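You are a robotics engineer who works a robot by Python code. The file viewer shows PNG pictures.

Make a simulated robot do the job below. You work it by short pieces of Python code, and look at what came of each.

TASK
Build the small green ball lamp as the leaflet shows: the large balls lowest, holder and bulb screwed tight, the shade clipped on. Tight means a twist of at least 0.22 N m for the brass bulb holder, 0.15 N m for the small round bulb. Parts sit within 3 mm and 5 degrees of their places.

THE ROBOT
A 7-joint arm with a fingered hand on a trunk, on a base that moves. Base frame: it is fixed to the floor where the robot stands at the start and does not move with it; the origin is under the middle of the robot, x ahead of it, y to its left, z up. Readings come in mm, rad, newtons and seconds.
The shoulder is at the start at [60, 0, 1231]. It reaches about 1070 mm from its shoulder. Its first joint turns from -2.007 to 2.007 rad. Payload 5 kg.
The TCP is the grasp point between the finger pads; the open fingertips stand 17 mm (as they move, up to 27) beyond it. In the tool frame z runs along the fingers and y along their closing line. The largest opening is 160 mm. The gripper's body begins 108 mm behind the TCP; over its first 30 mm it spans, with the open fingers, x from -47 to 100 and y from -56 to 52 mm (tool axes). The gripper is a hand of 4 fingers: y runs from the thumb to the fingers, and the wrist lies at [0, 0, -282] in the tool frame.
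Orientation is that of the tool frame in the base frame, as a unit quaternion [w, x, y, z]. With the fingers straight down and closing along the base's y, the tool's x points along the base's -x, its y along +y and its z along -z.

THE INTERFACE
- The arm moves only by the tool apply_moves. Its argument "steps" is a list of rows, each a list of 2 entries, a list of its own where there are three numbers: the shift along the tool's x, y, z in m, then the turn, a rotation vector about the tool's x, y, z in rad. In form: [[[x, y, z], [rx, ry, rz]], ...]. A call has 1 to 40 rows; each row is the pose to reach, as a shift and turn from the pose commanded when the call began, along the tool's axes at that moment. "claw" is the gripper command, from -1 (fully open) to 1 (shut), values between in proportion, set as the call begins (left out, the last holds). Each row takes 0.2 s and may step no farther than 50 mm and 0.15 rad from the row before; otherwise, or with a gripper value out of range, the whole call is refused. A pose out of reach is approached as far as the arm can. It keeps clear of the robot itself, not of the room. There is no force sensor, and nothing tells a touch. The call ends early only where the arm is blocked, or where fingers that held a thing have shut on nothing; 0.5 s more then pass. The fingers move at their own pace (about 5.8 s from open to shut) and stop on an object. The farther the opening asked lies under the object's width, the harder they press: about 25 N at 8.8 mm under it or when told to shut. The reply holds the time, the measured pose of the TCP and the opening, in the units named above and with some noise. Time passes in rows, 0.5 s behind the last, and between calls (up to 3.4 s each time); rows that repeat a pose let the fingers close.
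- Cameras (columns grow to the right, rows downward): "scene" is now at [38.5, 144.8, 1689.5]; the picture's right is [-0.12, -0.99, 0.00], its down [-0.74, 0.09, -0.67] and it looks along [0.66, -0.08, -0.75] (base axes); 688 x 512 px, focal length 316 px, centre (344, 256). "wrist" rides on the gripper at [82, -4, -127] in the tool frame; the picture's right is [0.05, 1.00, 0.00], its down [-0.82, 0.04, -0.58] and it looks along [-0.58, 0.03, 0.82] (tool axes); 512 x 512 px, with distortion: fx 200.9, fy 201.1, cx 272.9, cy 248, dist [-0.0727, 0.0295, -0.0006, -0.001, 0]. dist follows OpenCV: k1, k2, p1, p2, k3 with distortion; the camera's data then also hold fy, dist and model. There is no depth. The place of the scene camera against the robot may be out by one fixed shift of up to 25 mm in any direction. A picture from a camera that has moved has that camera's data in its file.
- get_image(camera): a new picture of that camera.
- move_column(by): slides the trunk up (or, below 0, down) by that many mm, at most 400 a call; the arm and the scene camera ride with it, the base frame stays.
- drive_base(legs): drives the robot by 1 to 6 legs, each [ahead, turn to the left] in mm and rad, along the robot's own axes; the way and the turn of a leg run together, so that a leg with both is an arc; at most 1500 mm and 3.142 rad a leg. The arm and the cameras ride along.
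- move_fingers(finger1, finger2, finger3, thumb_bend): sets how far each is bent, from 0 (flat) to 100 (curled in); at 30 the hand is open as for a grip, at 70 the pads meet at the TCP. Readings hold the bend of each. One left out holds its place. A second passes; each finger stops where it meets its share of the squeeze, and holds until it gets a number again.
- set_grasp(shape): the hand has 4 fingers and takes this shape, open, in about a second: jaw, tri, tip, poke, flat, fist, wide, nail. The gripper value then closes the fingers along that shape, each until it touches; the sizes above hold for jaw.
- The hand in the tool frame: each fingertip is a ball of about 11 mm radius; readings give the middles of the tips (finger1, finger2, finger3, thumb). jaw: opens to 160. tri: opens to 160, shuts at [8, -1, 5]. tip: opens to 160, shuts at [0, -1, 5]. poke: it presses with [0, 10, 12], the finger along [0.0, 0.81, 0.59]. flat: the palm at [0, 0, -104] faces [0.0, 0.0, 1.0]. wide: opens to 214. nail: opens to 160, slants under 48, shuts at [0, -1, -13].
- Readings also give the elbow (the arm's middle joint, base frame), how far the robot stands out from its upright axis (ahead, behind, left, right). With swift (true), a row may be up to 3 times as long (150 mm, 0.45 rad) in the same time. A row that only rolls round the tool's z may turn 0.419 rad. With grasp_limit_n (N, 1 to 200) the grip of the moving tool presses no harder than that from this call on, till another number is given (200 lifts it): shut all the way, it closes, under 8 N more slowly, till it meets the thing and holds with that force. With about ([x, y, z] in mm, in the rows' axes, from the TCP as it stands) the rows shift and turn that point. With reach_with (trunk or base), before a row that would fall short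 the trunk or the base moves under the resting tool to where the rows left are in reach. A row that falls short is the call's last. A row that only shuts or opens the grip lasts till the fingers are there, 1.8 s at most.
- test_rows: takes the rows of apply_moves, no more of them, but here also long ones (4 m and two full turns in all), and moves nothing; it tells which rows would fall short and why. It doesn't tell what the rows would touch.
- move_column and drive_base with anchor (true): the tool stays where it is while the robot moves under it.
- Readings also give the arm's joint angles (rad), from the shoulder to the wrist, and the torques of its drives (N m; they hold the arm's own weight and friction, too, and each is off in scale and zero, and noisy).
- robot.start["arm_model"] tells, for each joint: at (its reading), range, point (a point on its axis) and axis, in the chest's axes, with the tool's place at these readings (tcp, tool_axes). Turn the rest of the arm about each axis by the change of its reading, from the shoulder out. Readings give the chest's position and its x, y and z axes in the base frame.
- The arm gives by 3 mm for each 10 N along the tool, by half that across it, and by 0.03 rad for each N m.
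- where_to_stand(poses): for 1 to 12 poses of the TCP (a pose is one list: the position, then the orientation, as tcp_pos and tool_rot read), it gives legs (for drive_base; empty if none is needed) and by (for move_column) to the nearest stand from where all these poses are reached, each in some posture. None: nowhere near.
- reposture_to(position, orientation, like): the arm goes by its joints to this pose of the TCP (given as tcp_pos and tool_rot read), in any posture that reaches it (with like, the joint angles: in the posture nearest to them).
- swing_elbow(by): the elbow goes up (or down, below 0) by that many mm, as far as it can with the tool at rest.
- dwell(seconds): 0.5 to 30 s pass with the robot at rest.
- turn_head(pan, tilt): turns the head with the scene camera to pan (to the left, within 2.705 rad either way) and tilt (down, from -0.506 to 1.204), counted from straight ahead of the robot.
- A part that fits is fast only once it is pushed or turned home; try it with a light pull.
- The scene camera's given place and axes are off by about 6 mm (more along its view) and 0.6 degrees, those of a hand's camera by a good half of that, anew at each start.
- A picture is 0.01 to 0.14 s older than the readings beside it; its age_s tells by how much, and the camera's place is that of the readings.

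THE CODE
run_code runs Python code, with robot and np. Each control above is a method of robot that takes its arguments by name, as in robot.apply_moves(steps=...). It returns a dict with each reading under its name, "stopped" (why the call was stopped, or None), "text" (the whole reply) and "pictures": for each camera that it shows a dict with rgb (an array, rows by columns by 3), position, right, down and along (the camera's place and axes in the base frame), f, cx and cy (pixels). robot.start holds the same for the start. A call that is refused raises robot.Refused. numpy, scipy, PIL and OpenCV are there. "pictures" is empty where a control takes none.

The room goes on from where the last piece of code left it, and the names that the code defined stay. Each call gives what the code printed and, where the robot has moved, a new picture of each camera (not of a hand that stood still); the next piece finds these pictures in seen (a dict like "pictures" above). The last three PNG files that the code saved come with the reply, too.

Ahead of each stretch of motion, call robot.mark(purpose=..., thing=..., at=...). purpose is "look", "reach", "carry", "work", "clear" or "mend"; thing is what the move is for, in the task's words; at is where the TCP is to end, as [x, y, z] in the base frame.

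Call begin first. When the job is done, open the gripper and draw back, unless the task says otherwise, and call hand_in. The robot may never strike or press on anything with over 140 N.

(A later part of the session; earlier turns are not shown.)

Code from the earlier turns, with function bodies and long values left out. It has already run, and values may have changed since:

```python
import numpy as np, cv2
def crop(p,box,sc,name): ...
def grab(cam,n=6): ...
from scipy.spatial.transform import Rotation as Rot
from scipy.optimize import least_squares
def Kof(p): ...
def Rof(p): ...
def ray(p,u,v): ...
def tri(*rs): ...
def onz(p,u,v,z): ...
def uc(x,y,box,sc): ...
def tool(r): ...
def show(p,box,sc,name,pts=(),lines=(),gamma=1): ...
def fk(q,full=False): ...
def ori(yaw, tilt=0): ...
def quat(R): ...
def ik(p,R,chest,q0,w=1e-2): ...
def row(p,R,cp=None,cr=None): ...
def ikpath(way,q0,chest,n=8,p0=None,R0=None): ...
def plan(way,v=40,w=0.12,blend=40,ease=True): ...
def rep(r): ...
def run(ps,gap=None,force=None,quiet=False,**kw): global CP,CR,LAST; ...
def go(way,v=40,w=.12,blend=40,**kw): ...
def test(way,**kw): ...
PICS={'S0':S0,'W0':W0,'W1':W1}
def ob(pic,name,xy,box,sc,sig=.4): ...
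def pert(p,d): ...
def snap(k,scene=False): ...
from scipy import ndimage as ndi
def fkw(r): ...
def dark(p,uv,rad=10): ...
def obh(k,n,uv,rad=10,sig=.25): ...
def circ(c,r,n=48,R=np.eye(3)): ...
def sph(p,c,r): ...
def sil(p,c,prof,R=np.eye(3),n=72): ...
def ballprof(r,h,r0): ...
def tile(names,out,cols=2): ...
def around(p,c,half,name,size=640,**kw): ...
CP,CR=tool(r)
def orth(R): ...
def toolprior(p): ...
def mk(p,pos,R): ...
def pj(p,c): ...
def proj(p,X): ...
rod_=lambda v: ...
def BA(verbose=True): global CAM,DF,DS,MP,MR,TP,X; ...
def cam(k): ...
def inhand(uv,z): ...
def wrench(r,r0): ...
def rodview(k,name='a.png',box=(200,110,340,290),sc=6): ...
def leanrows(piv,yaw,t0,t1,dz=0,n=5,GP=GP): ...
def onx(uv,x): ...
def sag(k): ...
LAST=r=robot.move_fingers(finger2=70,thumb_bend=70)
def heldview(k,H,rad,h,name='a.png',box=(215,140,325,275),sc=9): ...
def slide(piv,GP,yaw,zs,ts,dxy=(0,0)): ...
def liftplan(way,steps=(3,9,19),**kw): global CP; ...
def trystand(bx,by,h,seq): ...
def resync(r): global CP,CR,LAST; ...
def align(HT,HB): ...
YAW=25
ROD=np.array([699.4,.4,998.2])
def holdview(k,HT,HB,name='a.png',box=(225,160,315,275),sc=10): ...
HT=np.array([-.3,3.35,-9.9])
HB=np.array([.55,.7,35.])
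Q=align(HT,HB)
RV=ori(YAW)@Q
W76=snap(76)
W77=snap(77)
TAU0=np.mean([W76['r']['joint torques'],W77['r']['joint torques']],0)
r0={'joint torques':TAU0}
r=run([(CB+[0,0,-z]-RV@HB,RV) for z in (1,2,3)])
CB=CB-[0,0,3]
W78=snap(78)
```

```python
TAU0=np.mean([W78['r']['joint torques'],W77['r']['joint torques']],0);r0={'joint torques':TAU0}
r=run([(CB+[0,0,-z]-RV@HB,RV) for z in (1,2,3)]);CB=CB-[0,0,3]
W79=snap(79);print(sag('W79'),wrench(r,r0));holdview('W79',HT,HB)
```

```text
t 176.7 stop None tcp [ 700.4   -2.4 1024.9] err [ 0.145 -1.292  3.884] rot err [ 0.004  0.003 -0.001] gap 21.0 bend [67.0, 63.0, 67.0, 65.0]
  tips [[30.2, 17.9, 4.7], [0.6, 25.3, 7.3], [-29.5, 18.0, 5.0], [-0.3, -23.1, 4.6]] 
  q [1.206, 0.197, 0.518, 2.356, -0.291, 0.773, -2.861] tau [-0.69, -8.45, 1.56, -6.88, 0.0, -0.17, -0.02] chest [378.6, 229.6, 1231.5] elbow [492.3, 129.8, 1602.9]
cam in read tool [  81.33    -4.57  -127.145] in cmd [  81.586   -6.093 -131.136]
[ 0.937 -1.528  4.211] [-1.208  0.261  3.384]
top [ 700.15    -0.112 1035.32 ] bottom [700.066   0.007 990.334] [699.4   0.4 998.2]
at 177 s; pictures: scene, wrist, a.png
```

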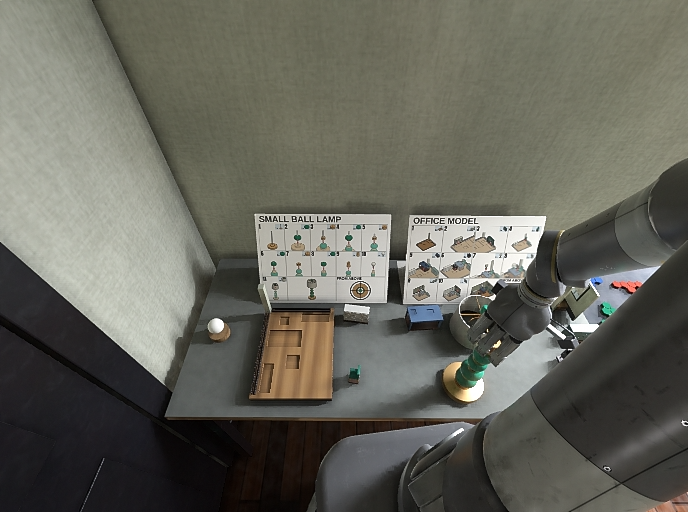

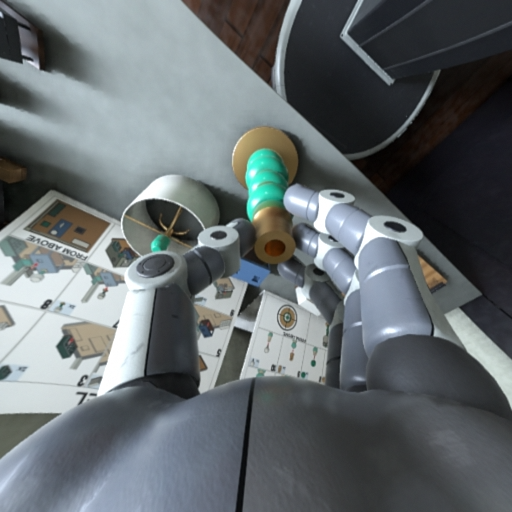

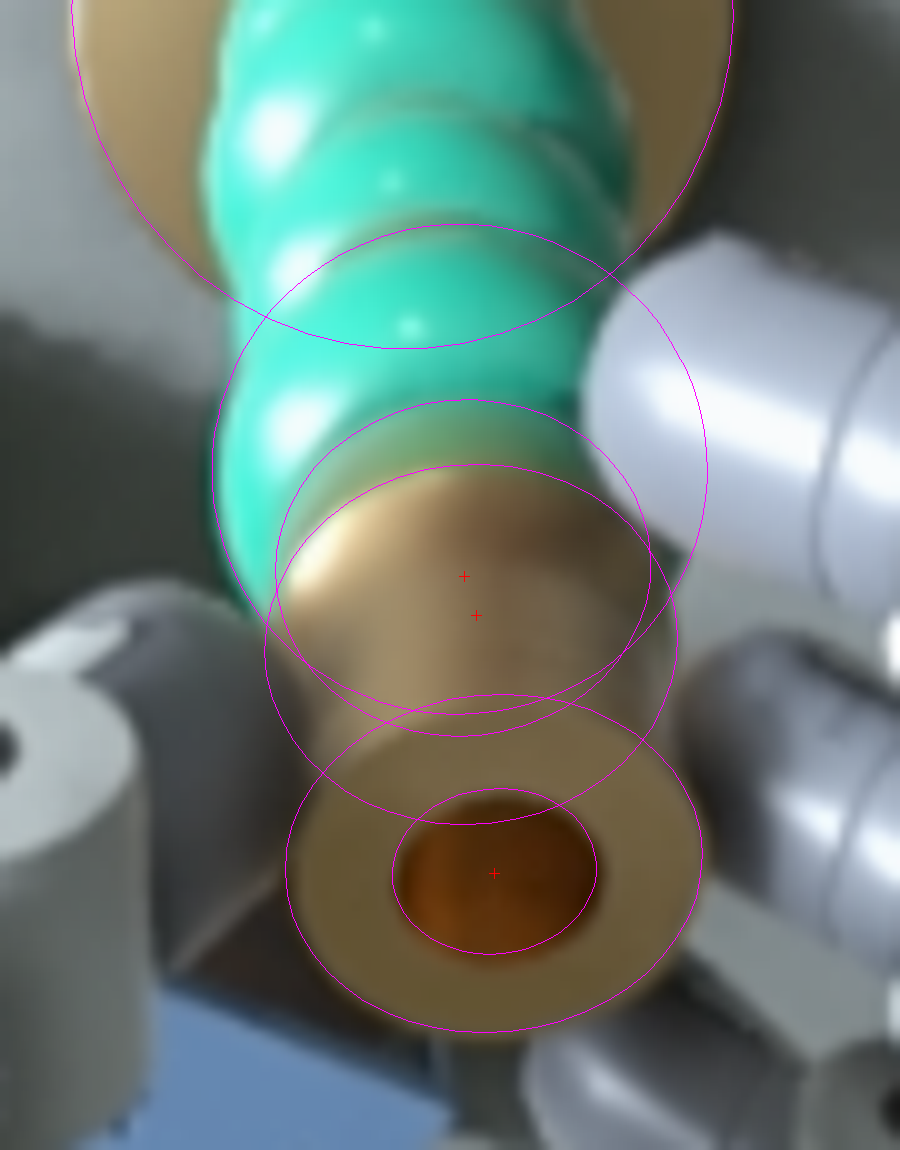

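```python
robot.mark(purpose='work',thing='brass bulb holder',at=[700.,0.,1020.])
def screw(deg,pitch,step=8.4,dxy=(0,0),dz=0,**kw):
    global YAW,CB
    n=int(np.ceil(abs(deg)/step));rows=[]
    D=np.r_[dxy,dz-pitch*deg/360]
    for a in np.linspace(0,1,n+1)[1:]:
        R=ori(YAW-deg*a)@Q;rows.append((CB+a*D-R@HB,R))
    r=run(rows,quiet=True,**kw);YAW-=deg;CB=CB+D
    return r
NS=100
def state():
    global NS
    NS+=1;k='W%d'%NS;PICS[k]=p=grab('wrist',3);p.update(CP=CP.copy(),CR=CR.copy(),r=LAST)
    P_,R,_=toolprior(p);r=LAST
    print(k,'t',r['t'],'yaw',round(YAW),'B',(P_+R@HB).round(1),'sag',(P_-CP).round(1),'F',wrench(r,{'joint torques':TAU0}).round(1),'tau',r['joint torques'],'q7',r['joint angles'][6],'twist err',round(Rot.from_matrix(R@CR.T).as_rotvec()[2],3),'tips',r['fingertips'][1],r['fingertips'][3])
    return k
screw(90,3);k=state();holdview(k,HT,HB)
```

```text
W101 t 179.3 yaw -65 B [700.1   1.7 989.8] sag [1.1 0.2 4.4] F [ 1.4 -1.   1.6] tau [-0.23, -7.77, 0.48, -6.03, -0.02, 0.59, 0.04] q7 -1.365 twist err -0.002 tips [0.2, 23.0, 6.0] [-0.3, -23.1, 4.6]
top [ 700.276    1.684 1034.781] bottom [700.121   1.65  989.795] [699.4   0.4 998.2]
at 179 s; pictures: scene, wrist, a.png
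```

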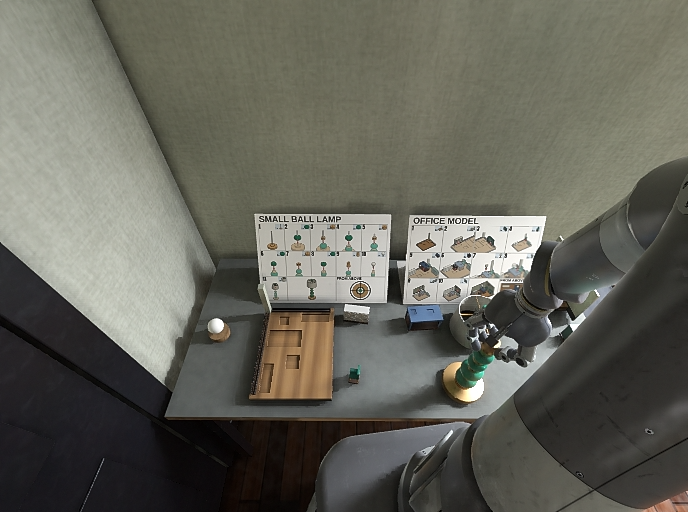

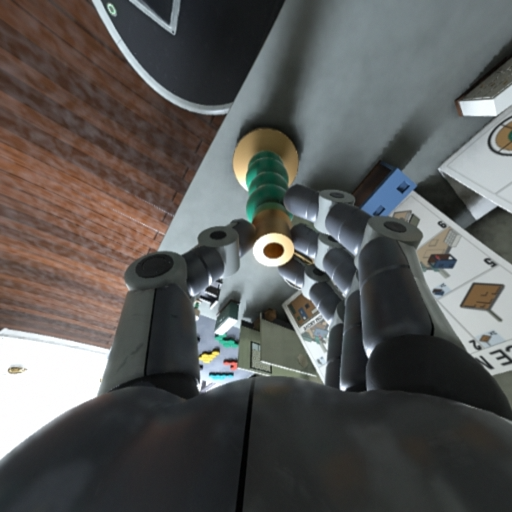

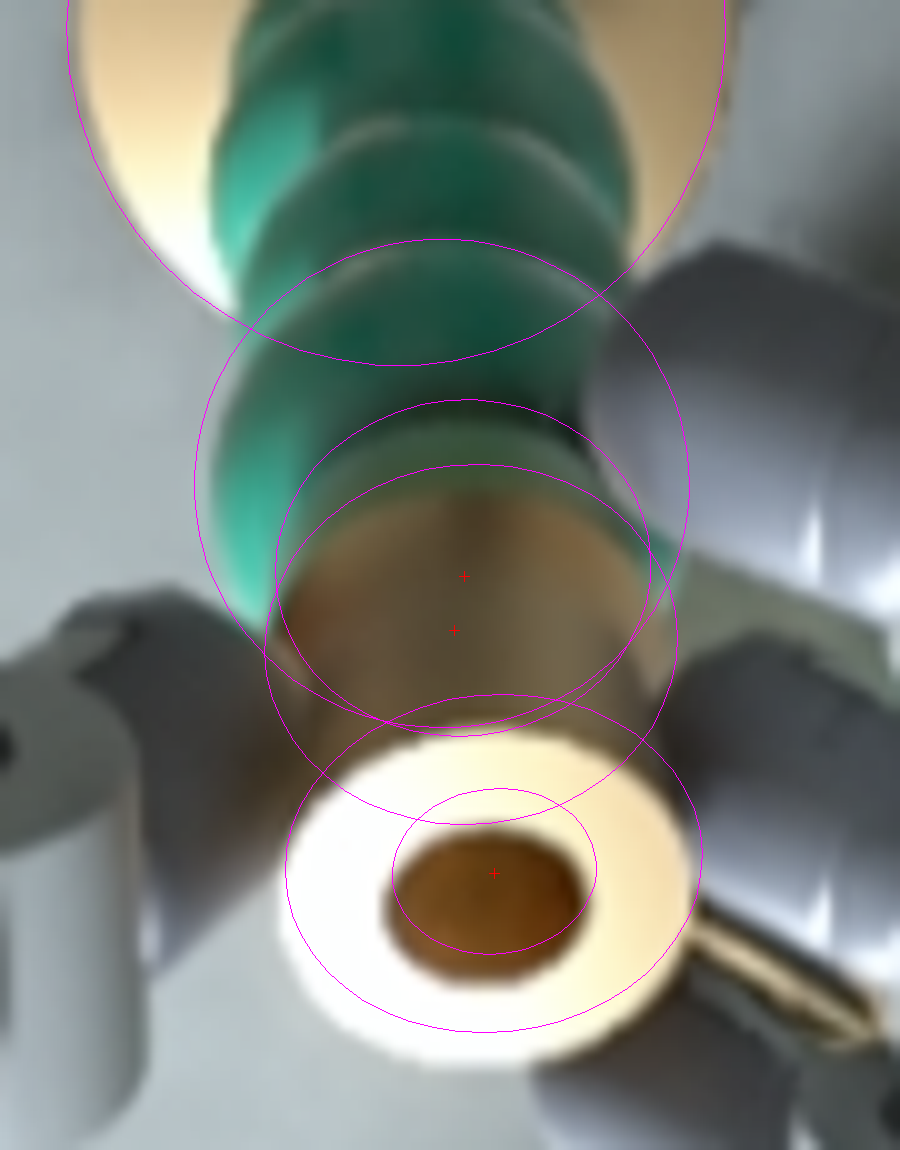

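```python
def edgepts(p,uvs,rng=2.5,sign=0,w=(1,1,1)):
    im=ndi.gaussian_filter(np.asarray(p['rgb'],float),(.4,.4,0));out=[]
    t=np.gradient(uvs,axis=0);n=np.c_[t[:,1],-t[:,0]];n/=np.linalg.norm(n,axis=1)[:,None]
    s_=np.arange(-rng,rng+.01,.125)
    for uv,nn in zip(uvs,n):
        q=uv+s_[:,None]*nn
        v=np.stack([ndi.map_coordinates(im[int(uv[1])-8:int(uv[1])+9,int(uv[0])-8:int(uv[0])+9,c_],[q[:,1]-int(uv[1])+8,q[:,0]-int(uv[0])+8],order=3) for c_ in range(3)],1)
        g=np.linalg.norm(np.gradient(v,axis=0)*w,axis=1);i=g.argmax()
        out.append((*q[i],*nn,g[i] if 0<i<len(s_)-1 else 0))
    return np.array(out)
def fitring(k,T0,axis,rads,it=3,freeR=False):
    p=mk(PICS[k],MP,MR);T=np.array(T0,float);Ra=align(T,T+axis).T;rads=np.array(rads,float)
    for _ in range(it):
        Es=[edgepts(p,proj(p,circ(T,r_,60,Ra)[:-1])) for r_ in rads]
        def f(x):
            T_,rr=(np.r_[x[:2],T0[2]],x[2:]) if freeR else (x,rads)
            return np.concatenate([((proj(p,circ(T_,r_,60,Ra)[:-1])-E_[:,:2])*E_[:,2:4]).sum(1)*np.minimum(E_[:,4]/1.5,1) for r_,E_ in zip(rr,Es)])
        o=least_squares(f,np.r_[T[:2],rads] if freeR else T,loss='soft_l1',f_scale=.2)
        if freeR: T[:2]=o.x[:2];rads=o.x[2:]
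        else: T=o.x
    return T,rads,round(float(np.std(o.fun)),2)
T_,RR,e_=fitring('W72',[-1,-1,-9.2],np.array([0,0,1.]),[7.3,14.9],freeR=True);print(T_,RR,e_)
for k_,T0 in [('W74',HT),('W75',HT),('W76',HT),('W78',HT),('W79',HT),('W101',[-3,2.8,-10])]:
    T_=fitring(k_,T0,HB-HT,RR);p,R,_=toolprior(PICS[k_]);print(k_,T_[0],T_[2],p+R@T_[0])
```

```text
[-1.094 -1.012 -9.2  ] [ 7.384 14.76 ] 0.23
W74 [ -0.256   3.81  -11.169] 0.17 [ 693.046 -473.124  845.444]
W75 [ -0.024   3.466 -10.872] 0.29 [ 696.701    1.744 1058.251]
W76 [ -0.099   3.473 -10.85 ] 0.34 [ 700.063   -2.626 1046.21 ]
W78 [-1.125  3.571 -9.822] 0.35 [ 700.985    1.251 1037.1  ]
W79 [ -0.505   3.847 -10.792] 0.25 [ 700.135    0.367 1036.245]
W101 [ -2.137   2.88  -11.789] 0.17 [ 700.513   -0.193 1036.675]
at 179 s; pictures: none, as the robot has not moved
```

```python
def reaxis(HTn,HBn):
    global HT,HB,Q,CB
    HT=np.array(HTn,float);HB=np.array(HBn,float);CB=CP+CR@HB;Q=align(HT,HB)
reaxis([-2.0,3.0,-11.6],[-.9,.7,33.4])
screw(110,3,dxy=(0,-.3));k=state()
def top(k,T0=None):
    T_=fitring(k,HT if T0 is None else T0,HB-HT,RR);p,R,_=toolprior(PICS[k]);print(k,T_[0],T_[2],p+R@T_[0]);return T_[0]
top(k);holdview(k,HT,HB)
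```

```text
W102 t 182.5 yaw -175 B [700.4  -0.2 989.7] sag [ 0.8 -0.1  3.7] F [-0.8  0.4  3.9] tau [-1.51, -7.67, 0.22, -6.91, -0.01, -0.04, 0.07] q7 0.764 twist err -0.004 tips [0.2, 23.0, 6.0] [-0.1, -22.5, 4.0]
W102 [ -2.871   3.12  -11.515] 0.23 [ 699.62    -0.478 1034.744]
top [ 700.48    -0.283 1034.8  ] bottom [700.38   -0.216 989.728] [699.4   0.4 998.2]
at 182 s; pictures: scene, wrist, a.png
```

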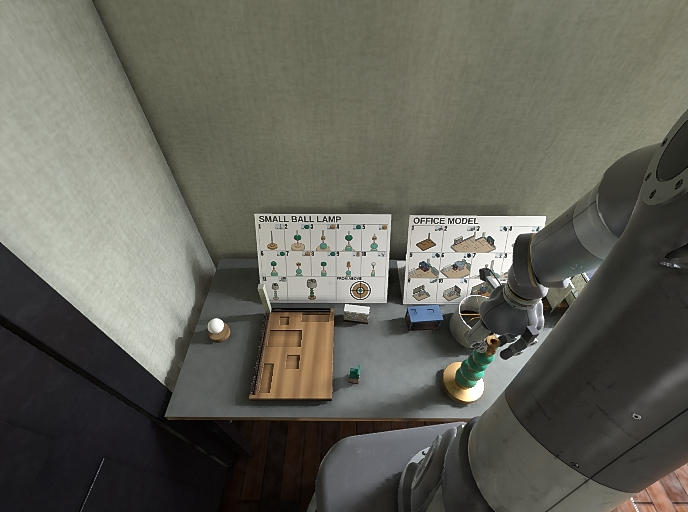

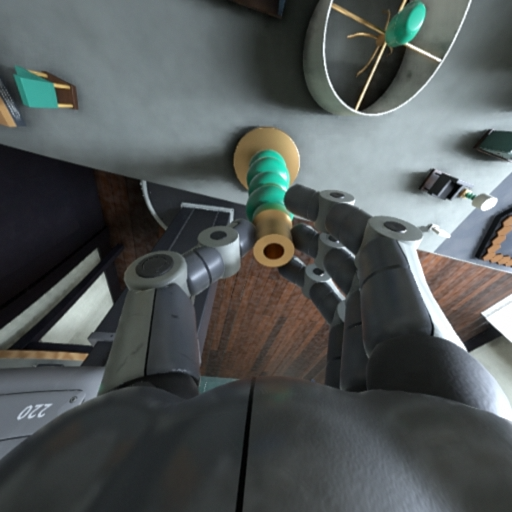

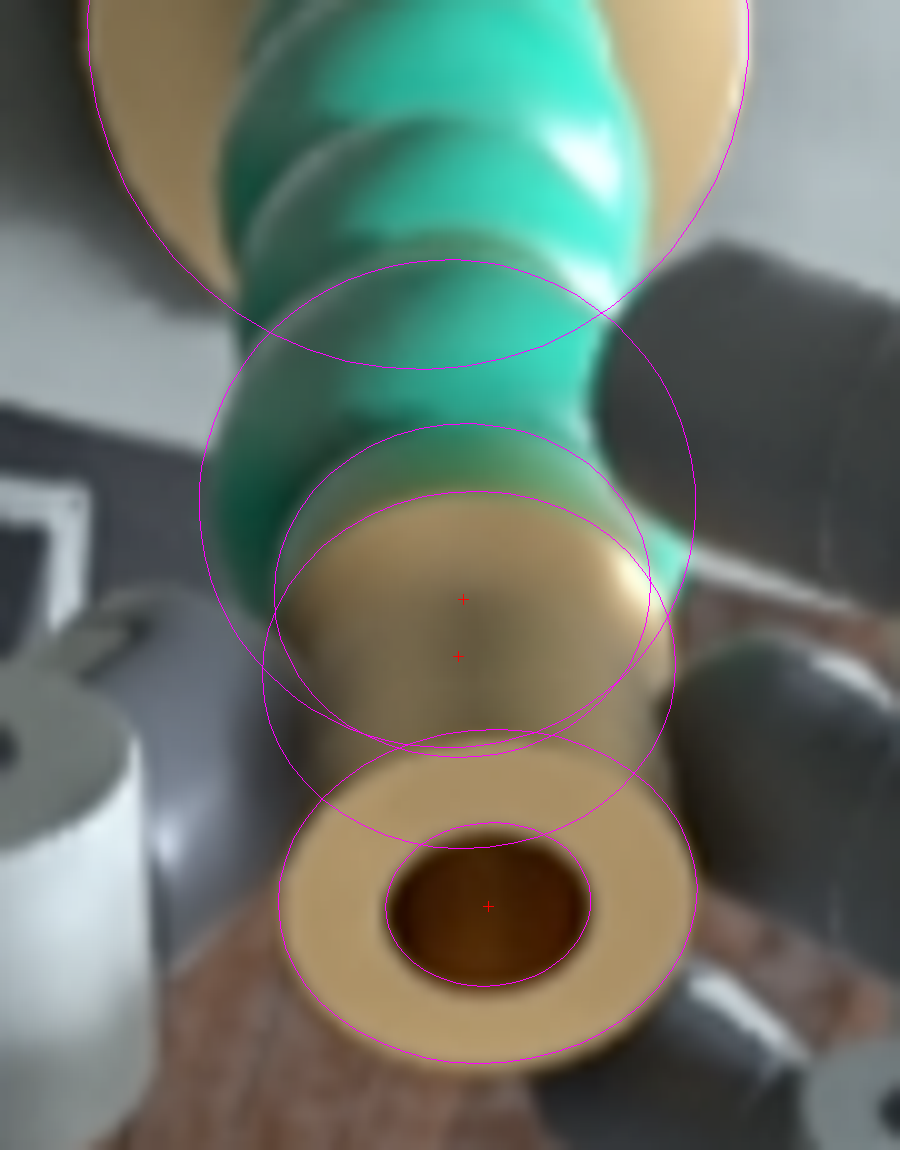

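```python
print(LAST.get("joints allow a turn about the tool's z of"))
screw(118,3,dxy=(-.4,.3));k=state();top(k);holdview(k,HT,HB)
show(PICS['W102'],(295,0,480,125),6,'b.png',gamma=.7)
```

```text
[2.269, -4.363]
W103 t 185.8 yaw -293 B [700.    0.2 989.6] sag [0.7 0.2 4.5] F [1.  0.5 1.8] tau [-0.96, -8.73, -1.01, -6.29, -0.14, 0.11, 0.04] q7 2.576 twist err -0.006 tips [0.2, 23.0, 6.0] [-0.1, -22.5, 4.0]
W103 [ -2.727   3.458 -11.438] 0.35 [ 699.943    1.23  1034.559]
top [ 700.081    0.376 1034.683] bottom [699.972   0.209 989.611] [699.4   0.4 998.2]
at 186 s; pictures: scene, wrist, a.png, b.png
```

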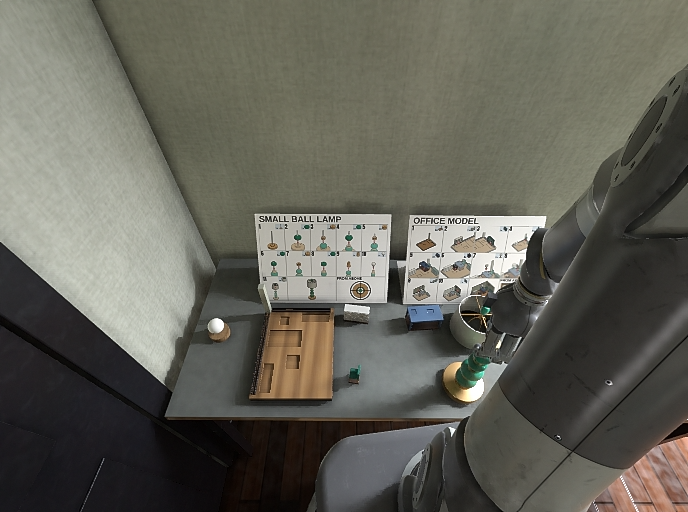

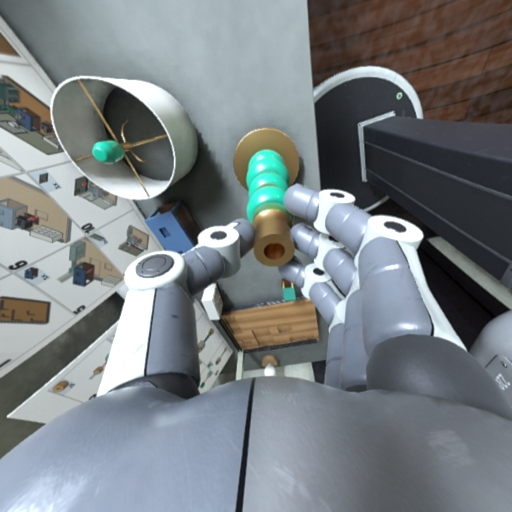

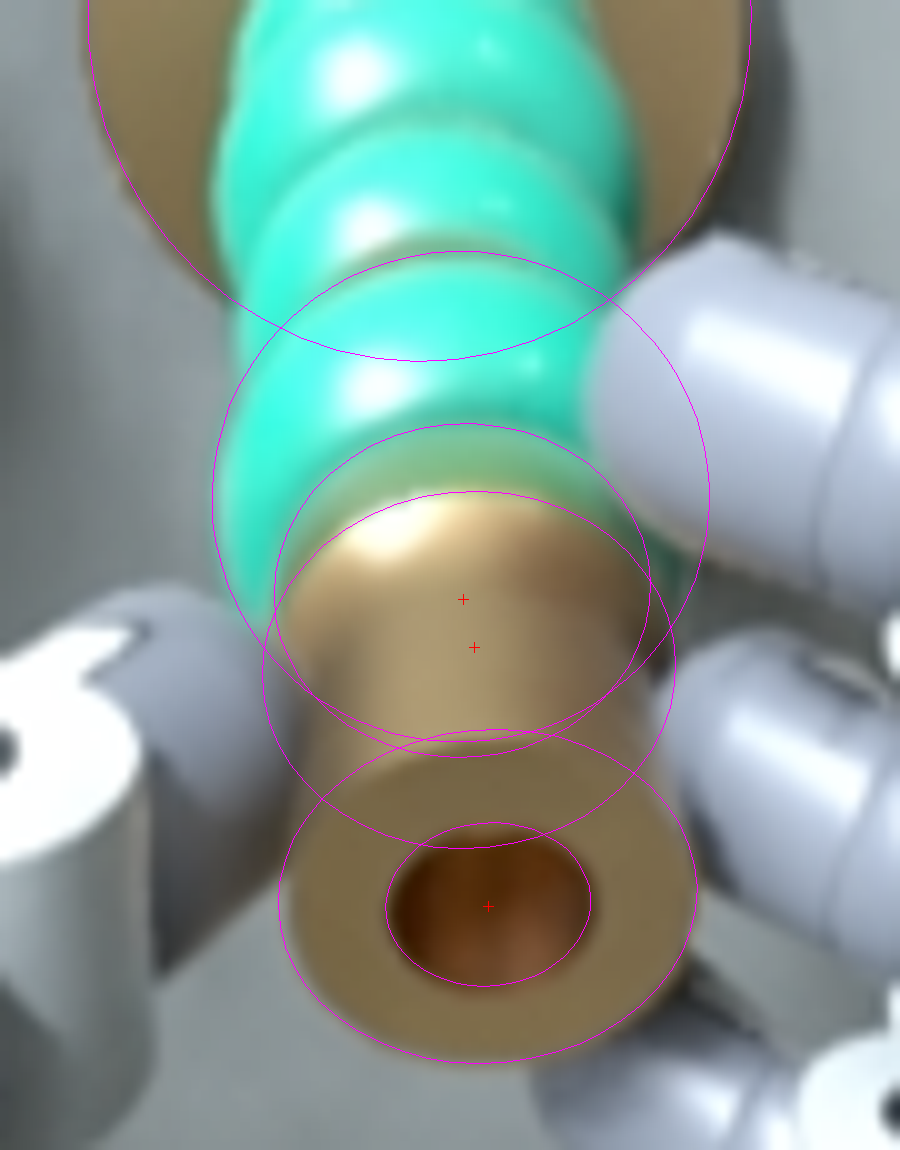

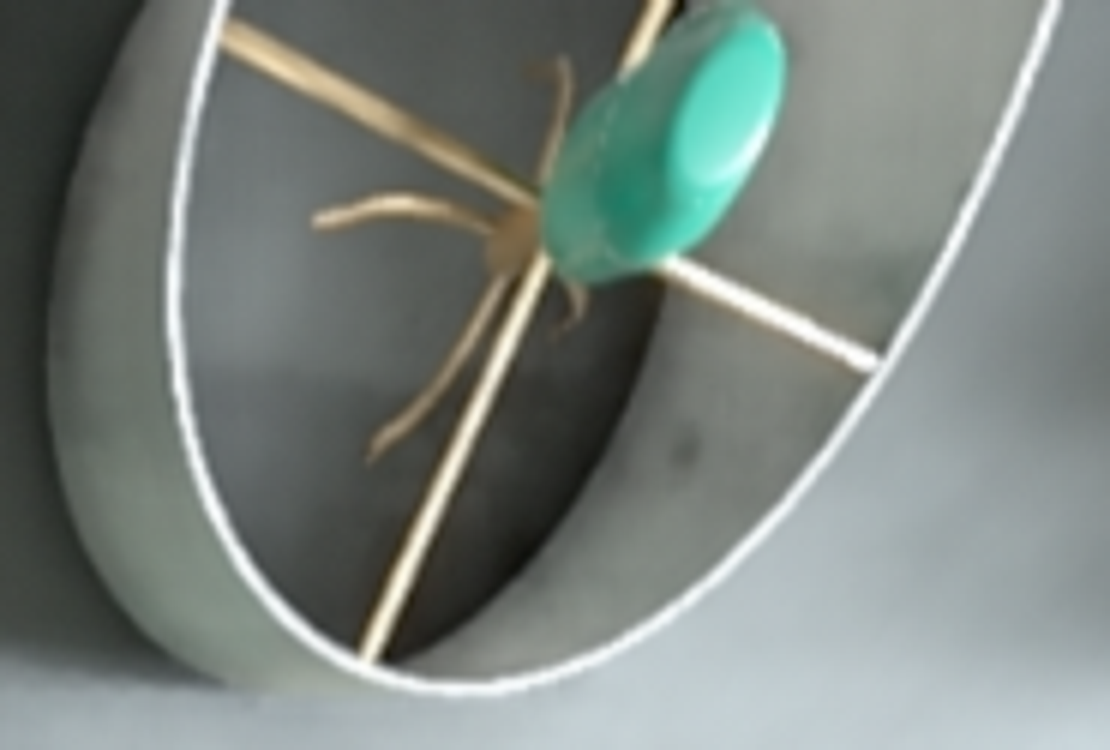

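```python
r0=LAST
r=run([(CP+[0,0,1.5],CR),(CP+[0,0,3],CR)],quiet=True);CB=CB+[0,0,3]
k=state();print(wrench(r,r0));top(k);holdview(k,HT,HB)
for k_ in('W77','W78','W79','W101','W102','W103',k): print(k_,fkw(PICS[k_]['r'])[0]-PICS[k_]['CP'])
```

```text
W104 t 186.5 yaw -293 B [699.5  -0.8 990.1] sag [ 0.3 -0.8  2. ] F [-0.2  3.  -2.6] tau [-0.55, -10.13, -1.35, -9.19, -0.32, -0.44, 0.05] q7 2.571 twist err -0.002 tips [0.2, 23.0, 6.0] [-0.1, -22.5, 4.0]
[-1.214  2.48  -4.427]
W104 [ -3.056   3.371 -10.651] 0.27 [ 699.656    0.49  1034.297]
top [ 699.62    -0.662 1035.204] bottom [699.48   -0.822 990.132] [699.4   0.4 998.2]
W77 [ 1.753 -0.777  2.51 ]
W78 [ 2.162 -0.651  2.987]
W79 [ 1.903 -1.607  5.057]
W101 [1.212 0.579 3.998]
W102 [ 0.51  -0.299  4.32 ]
W103 [1.024 0.631 4.339]
W104 [ 0.125 -0.823  2.112]
at 187 s; pictures: scene, wrist, a.png
```

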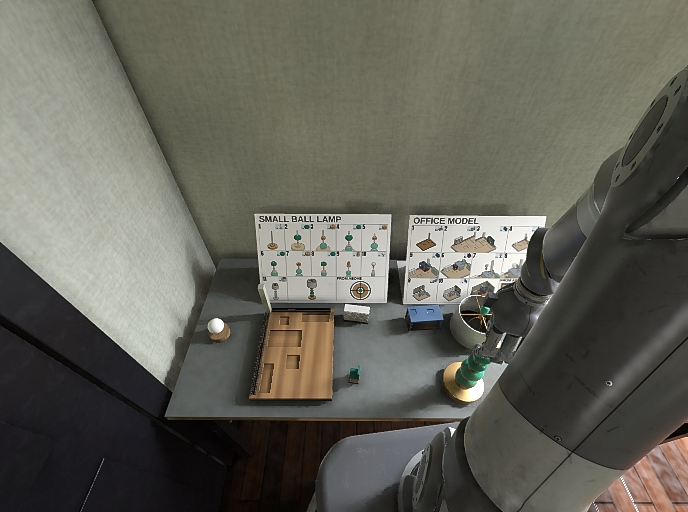

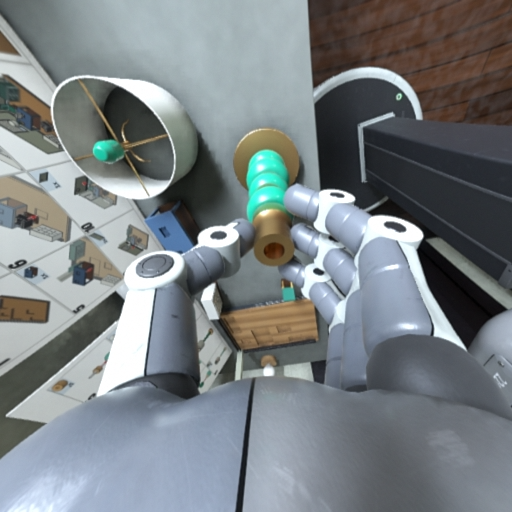

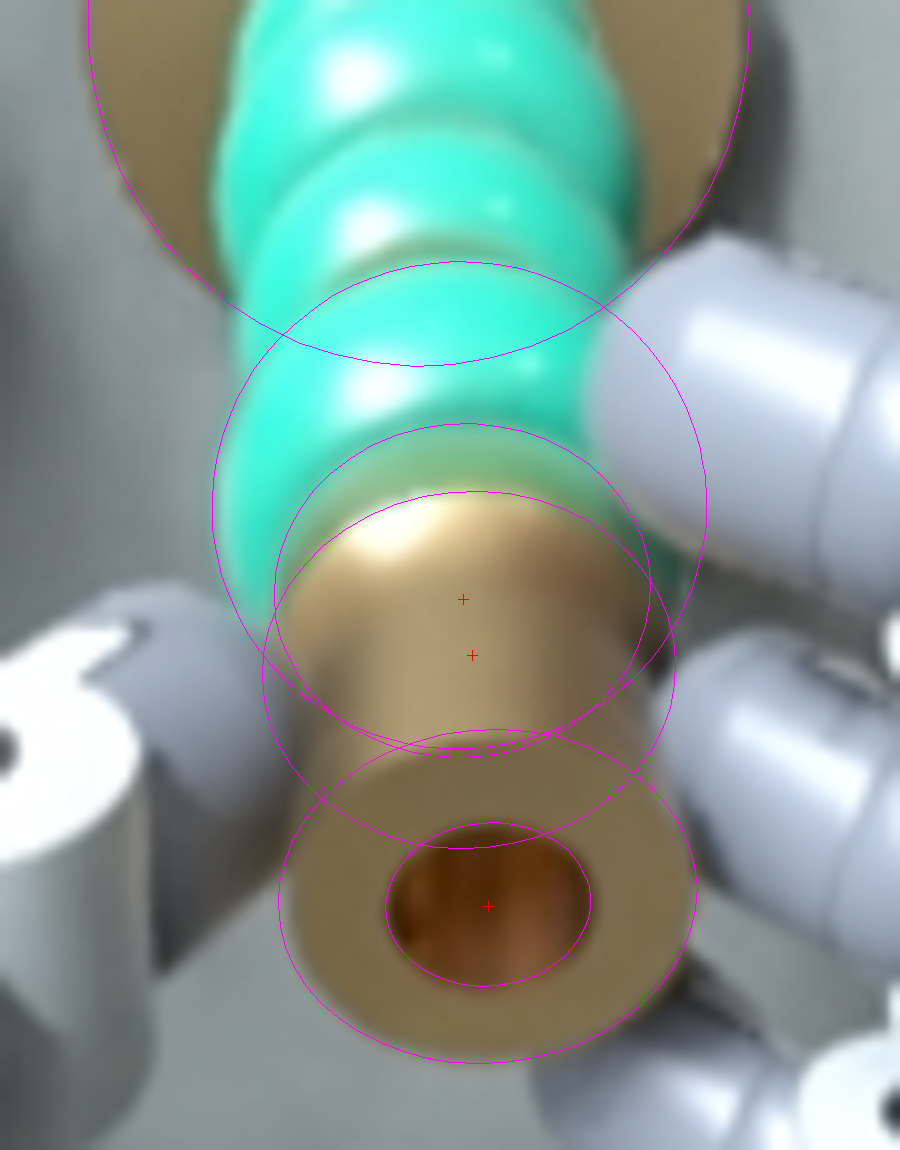

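```python
r=run([(CP,CR)],gap=46,force=12,quiet=True)
AX0=np.array([699.8,.3]);SAG=np.array([.8,-.4,2.6])
pc=np.r_[AX0,1025.5]-SAG
Q=np.eye(3);HB=np.array([0,0,35.]);HT=np.array([0,0,-10.])
def rollrows(pc,y0,y1,step=22):
    n=int(np.ceil(abs(y1-y0)/step+1));wt=np.ones(n);wt[0]=wt[-1]=.5
    return [(pc,ori(y0+(y1-y0)*a)) for a in np.cumsum(wt)/wt.sum()]
rows=[(pc,ori(YAW))]+rollrows(pc,YAW,-135)
print(robot.test_rows(steps=[row(*a) for a in rows+rollrows(pc,-135,25)])['text'])
r=run([(pc,ori(YAW))],quiet=True)
r=run(rollrows(pc,YAW,25));YAW=25;CB=CP+CR@HB
k=state();T_=top(k,[0,0,-9]);holdview(k,T_,T_+[0,0,45])
```

```text
would fall short: row 12, 13 (row 12: joint 6, 7 at its end (1 is at the shoulder); short by 2.0 mm and 0.279 rad; another posture of the arm reaches the last pose; with reach_with the robot looks for a place from which the rows are in reach)
fingertips at the last pose, as now bent (base frame): [[659.0, 18.0, 1020.0], [686.0, 31.0, 1020.0], [713.0, 43.0, 1020.0], [715.0, -32.0, 1022.0]]
t 192.2 stop None tcp [ 699.8    1.3 1025.6] err [0.8 0.6 2.7] rot err [-0.002  0.002  0.001] gap 47.1 bend [59.0, 58.0, 59.0, 58.0]
  tips [[30.2, 33.8, 5.3], [1.0, 34.7, 5.9], [-30.1, 33.2, 6.4], [-0.5, -35.7, 4.3]] 
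  q [1.155, 0.15, 0.497, 2.407, -0.312, 0.705, -2.78] tau [-0.75, -8.23, 0.95, -6.78, -0.13, 0.07, 0.11] chest [378.1, 229.2, 1231.5] elbow [490.8, 147.8, 1606.5]
W105 t 192.2 yaw 25 B [699.2   0.5 991. ] sag [ 0.2 -0.1  3.1] F [-0.   0.4  2.7] tau [-0.75, -8.23, 0.95, -6.78, -0.13, 0.07, 0.11] q7 -2.78 twist err 0.002 tips [1.0, 34.7, 5.9] [-0.5, -35.7, 4.3]
W105 [-0.662 -0.428 -8.422] 0.29 [ 700.04     0.462 1034.426]
top [ 700.04     0.462 1034.426] bottom [699.991   0.363 989.426] [699.4   0.4 998.2]
at 192 s; pictures: scene, wrist, a.png
```

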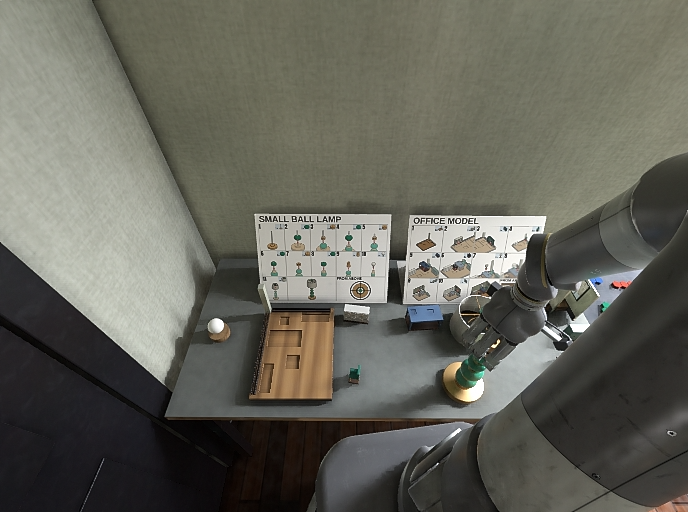

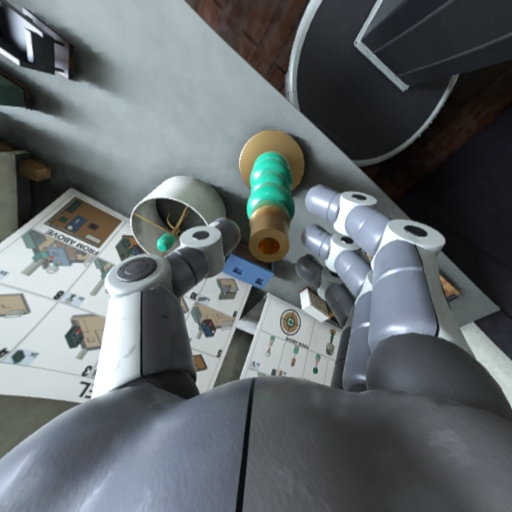

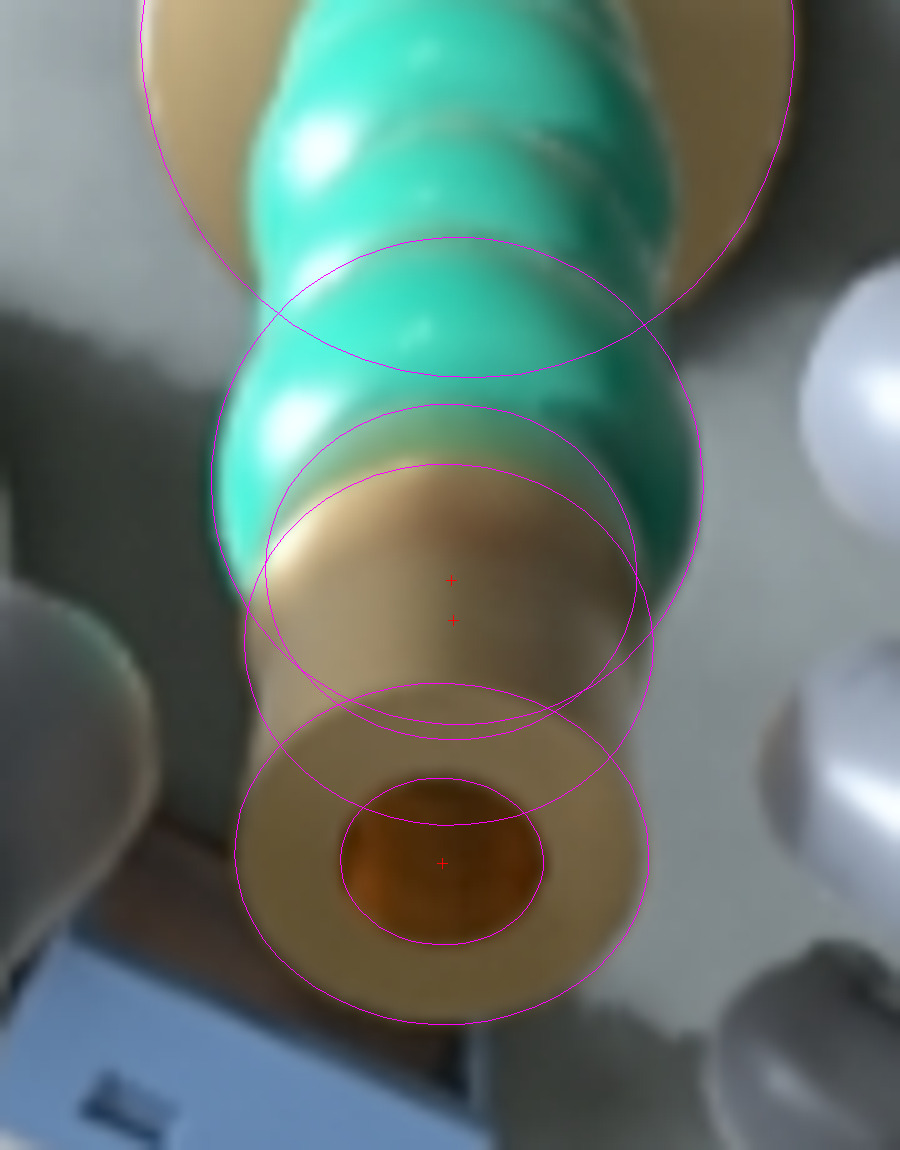

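```python
TAU0=np.array(LAST['joint torques'])*.5+TAU0*.5
r=run([(CP+CR@[-.5,-1.0,0],CR),(CP+CR@[-.5,-1.0,0],CR)],gap=0,force=12)
HT=np.array([0,.6,-8.5]);HB=HT+[0,0,45];CB=CP+CR@HB
k=state();T_=top(k)
screw(110,2.2);k=state();T_=top(k);holdview(k,HT,HB)
```

```text
t 193.0 stop None tcp [ 701.4    0.2 1024.6] err [1.524 0.195 1.7  ] rot err [ 0.002  0.    -0.003] gap 31.7 bend [63.0, 62.0, 63.0, 62.0]
  tips [[29.8, 23.4, 6.5], [0.5, 26.0, 6.4], [-29.7, 26.0, 5.8], [-0.1, -28.2, 3.8]] 
  q [1.152, 0.155, 0.496, 2.402, -0.316, 0.705, -2.772] tau [-0.44, -8.22, 1.06, -6.86, -0.12, 0.15, 0.09] chest [378.1, 229.1, 1231.5] elbow [490.5, 146.6, 1606.0]
W106 t 193.0 yaw 25 B [700.7   0.1 988.9] sag [ 1.1 -0.4  2.5] F [0.2 0.1 0.7] tau [-0.44, -8.22, 1.06, -6.86, -0.12, 0.15, 0.09] q7 -2.772 twist err -0.003 tips [0.5, 26.0, 6.4] [-0.1, -28.2, 3.8]
W106 [ 0.347  1.195 -8.98 ] 0.27 [ 700.148    0.547 1034.409]
W107 t 196.5 yaw -85 B [698.9  -0.7 988. ] sag [-0.7 -1.3  2.2] F [-3.2 -1.5  0.8] tau [-2.31, -8.64, 1.94, -7.58, 0.39, -0.16, 0.06] q7 -0.932 twist err -0.003 tips [-0.3, 24.4, 5.7] [0.9, -22.4, 3.5]
W107 [ -0.085   2.404 -10.296] 0.26 [ 700.746   -0.681 1034.761]
top [ 698.941   -0.746 1032.965] bottom [698.928  -0.685 987.965] [699.4   0.4 998.2]
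at 196 s; pictures: scene, wrist, a.png
```

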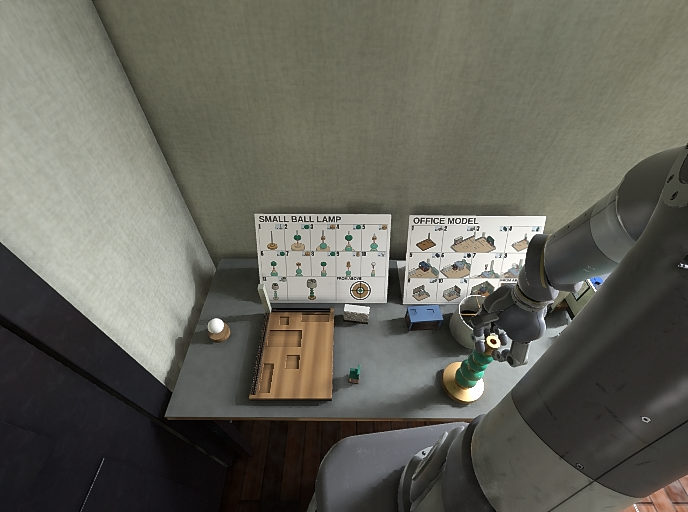

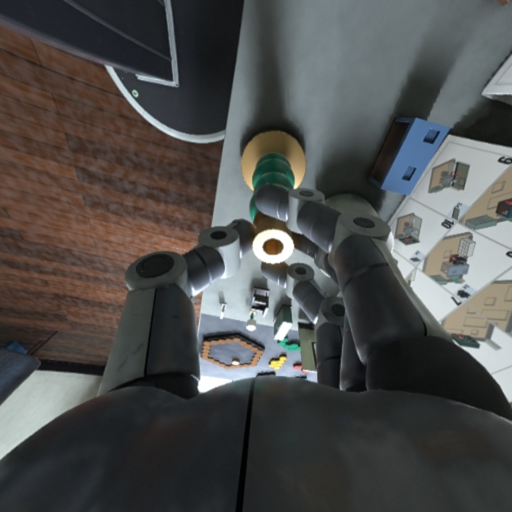

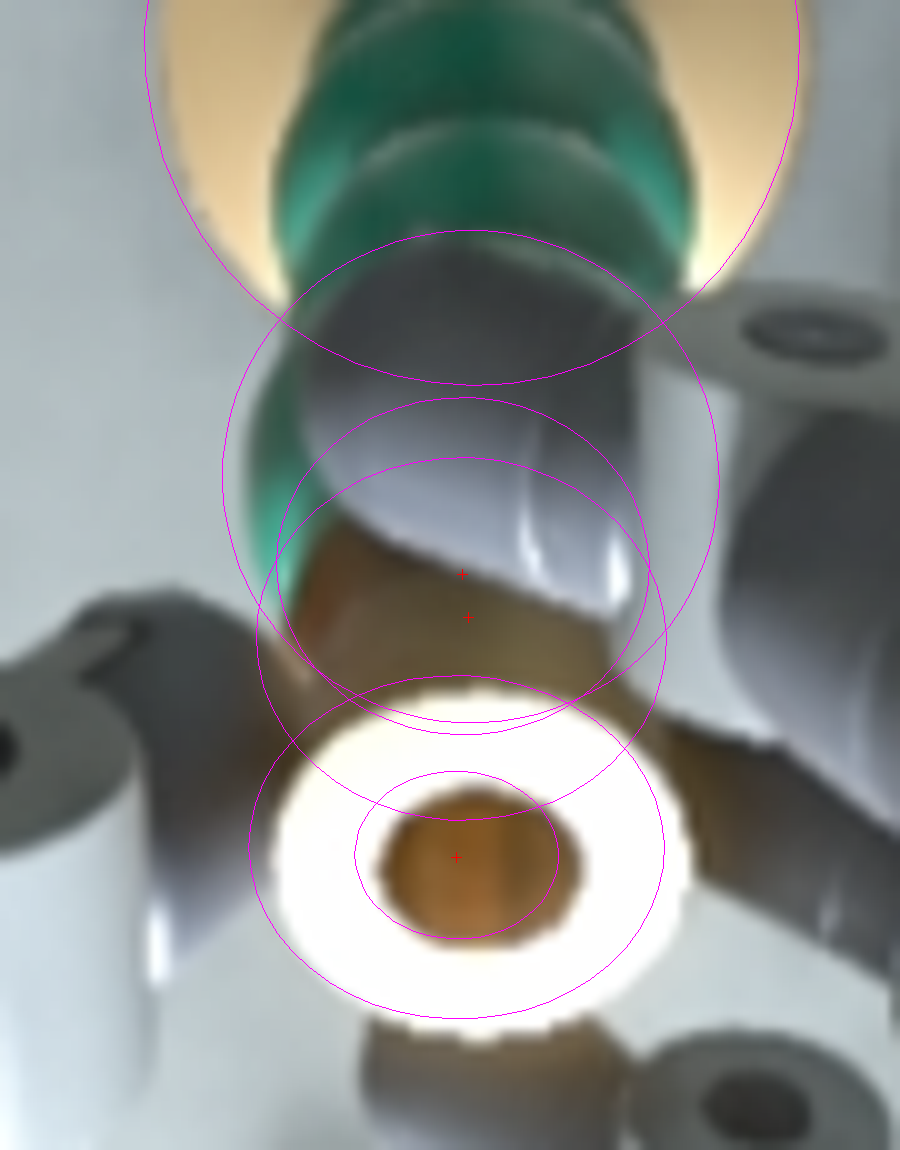

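```python
HT=np.array([-.2,2.3,-9.5]);HB=np.array([-.2,2.3,36.5])
screw(105,2.2,dxy=(-.3,0));k=state();T_=top(k)
if abs(LAST['joint torques'][6])<.15:
    screw(105,2.2);k=state();T_=top(k)
holdview(k,HT,HB)
```

```text
W108 t 199.4 yaw -190 B [700.2  -0.  987.3] sag [ 0.8 -0.4  2.2] F [0.3 3.5 0.5] tau [0.05, -8.78, -1.99, -8.2, -0.38, -0.48, 0.07] q7 0.883 twist err -0.004 tips [-0.8, 24.8, 6.2] [0.9, -22.4, 3.5]
W108 [-0.479  3.171 -9.359] 0.25 [ 699.711   -0.598 1033.141]
W109 t 202.4 yaw -295 B [701.   -0.1 987.5] sag [ 1.8 -0.6  3. ] F [ 0.8  0.3 -1.2] tau [-0.82, -9.12, -1.2, -6.93, -0.06, 0.14, 0.08] q7 2.648 twist err -0.002 tips [-0.8, 24.8, 6.2] [-0.4, -21.0, 4.0]
W109 [-0.774  3.562 -9.044] 0.32 [ 700.218    0.982 1033.034]
top [ 701.118   -0.073 1033.488] bottom [700.962  -0.102 987.488] [699.4   0.4 998.2]
at 202 s; pictures: scene, wrist, a.png
```

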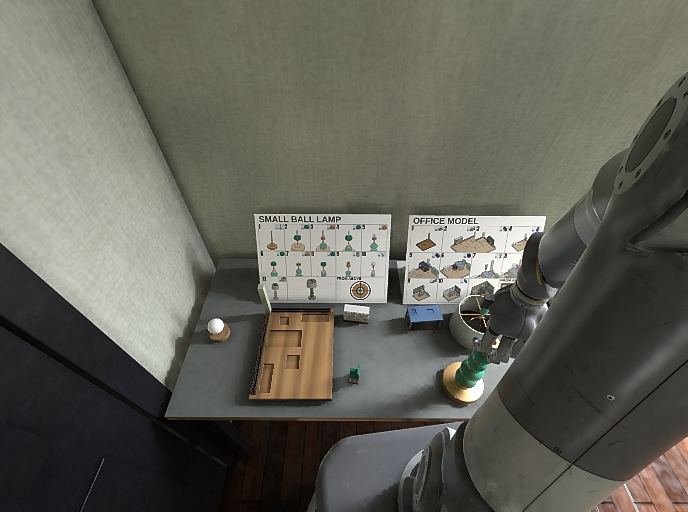

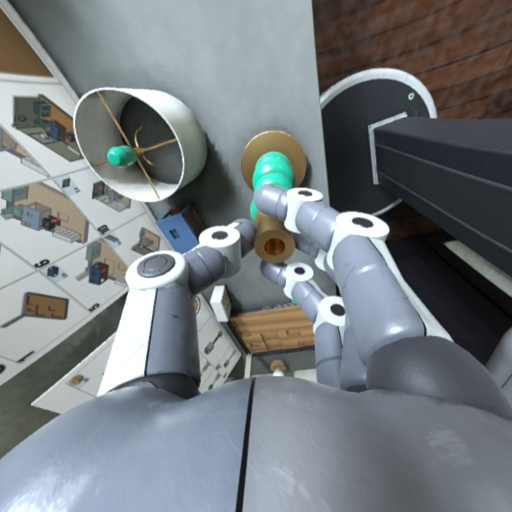

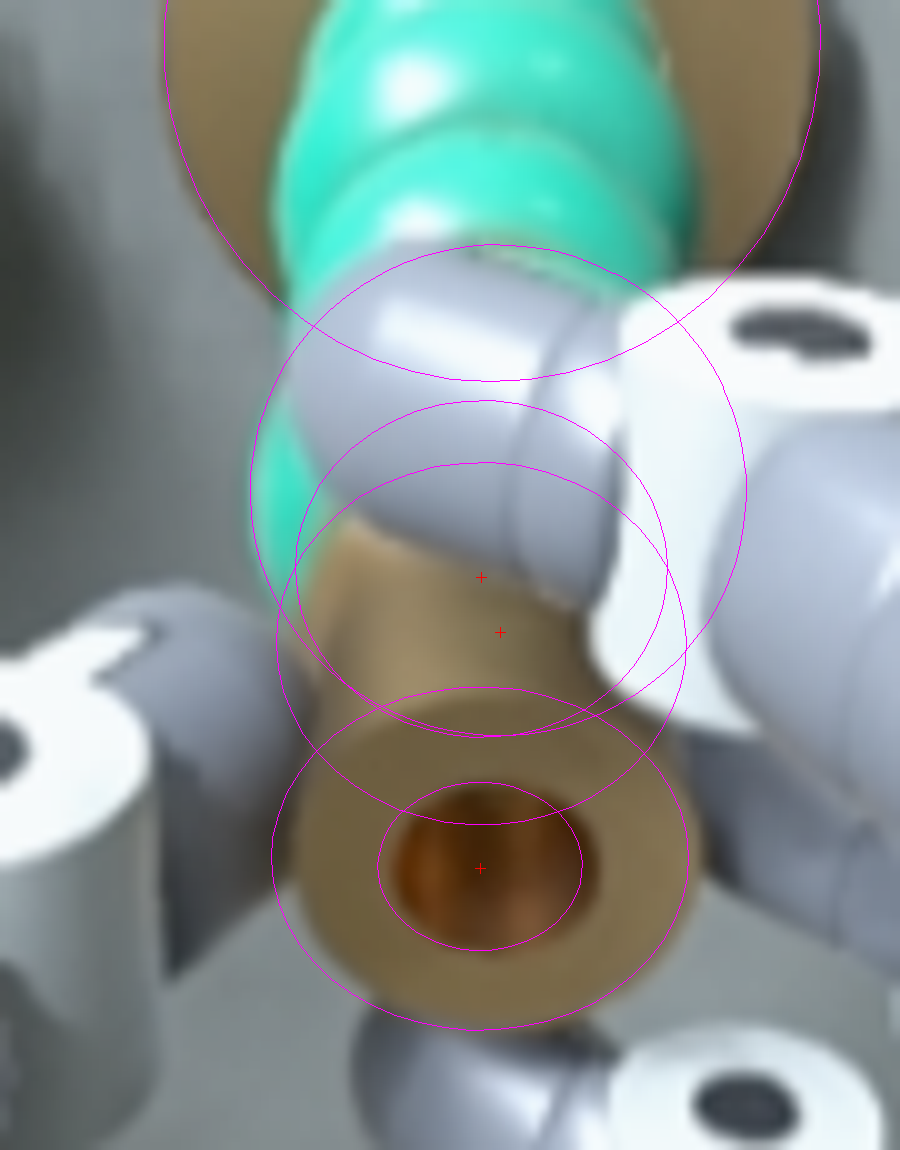

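```python
AX0=np.array([700.0,.3]);SAG=np.array([.9,-.4,2.6])
def rewind(ztcp,gap_open,hb,y1=27):
    global YAW,CB
    pc=np.r_[AX0,ztcp]-SAG-ori(y1)@np.r_[hb,0]*.6
    run([(CP,CR),(CP,CR),(pc,CR)]+rollrows(pc,YAW,YAW+150)[:-1] if False else [(CP,CR),((CP+pc)/2,CR),(pc,CR)]+rollrows(pc,YAW,y1),gap=gap_open,quiet=True);YAW=y1;CB=CP+CR@HB
def regrip(hb,gap,force):
    global CB
    pc=np.r_[AX0,CP[2]+SAG[2]]-SAG-CR@np.r_[hb,0]
    run([(pc,CR)]*4,gap=gap,force=force,quiet=True);CB=CP+CR@HB
HT=np.array([-.3,2.6,-9]);HB=HT+[0,0,45]
rewind(1024,42,HT[:2]);k=state();T_=top(k,[0,1.5,-9]);holdview(k,T_,T_+[0,0,45],'b.png')
regrip(HT[:2],12,12);k=state();T_=top(k)
for i in range(3):
    screw(108,1.5);k=state();T_=top(k)
    if abs(LAST['joint torques'][6])>.16: break
holdview(k,HT,HB)
```

```text
W110 t 207.6 yaw 27 B [700.3   1.5 988.7] sag [ 1.6 -0.3  3.3] F [-0.  -0.  -0.1] tau [-0.97, -7.94, 0.92, -7.43, -0.12, 0.17, 0.09] q7 -2.805 twist err 0.0 tips [-0.2, 32.2, 6.9] [0.5, -33.9, 4.5]
W110 [-0.669  1.713 -8.136] 0.31 [ 701.109    0.729 1032.797]
top [ 701.109    0.729 1032.797] bottom [701.047   0.86  987.797] [699.4   0.4 998.2]
W111 t 208.8 yaw 27 B [700.    0.4 987.3] sag [ 0.9 -0.5  1.9] F [-0.8  0.6 -0.7] tau [-0.68, -8.19, 1.08, -8.23, -0.12, -0.07, -0.03] q7 -2.8 twist err -0.004 tips [0.0, 25.3, 7.2] [0.6, -21.4, 2.1]
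W111 [-1.003  3.182 -9.577] 0.44 [ 700.407    0.977 1032.92 ]
W112 t 211.9 yaw -81 B [700.8   0.8 987.2] sag [1.6 0.2 2.3] F [ 2.3 -0.4 -0.6] tau [0.28, -8.66, -0.32, -5.95, -0.14, 0.53, -0.03] q7 -0.991 twist err -0.005 tips [-0.3, 24.3, 7.3] [-0.1, -23.6, 3.1]
W112 [-0.885  2.423 -9.465] 0.22 [ 700.636    0.311 1032.673]
W113 t 214.9 yaw -189 B [700.3   0.4 986.4] sag [ 1.2 -0.2  1.9] F [ 1.4 -1.   1. ] tau [-0.99, -7.7, -0.48, -5.87, 0.0, 0.54, 0.05] q7 0.871 twist err -0.007 tips [0.0, 25.8, 6.9] [0.5, -22.1, 2.6]
W113 [ -0.878   3.416 -10.001] 0.35 [ 699.579   -0.242 1032.403]
W114 t 217.9 yaw -297 B [700.4   0.  985.9] sag [ 1.3 -0.7  1.9] F [0.4 0.2 2.1] tau [-0.83, -8.42, -0.83, -5.98, -0.01, 0.08, 0.07] q7 2.677 twist err -0.004 tips [0.0, 25.8, 6.9] [0.1, -20.3, 4.3]
W114 [-1.333  3.516 -9.212] 0.38 [ 700.065    1.374 1031.151]
top [ 700.406    0.036 1030.938] bottom [700.419   0.039 985.938] [699.4   0.4 998.2]
at 218 s; pictures: scene, wrist, b.png, a.png
```

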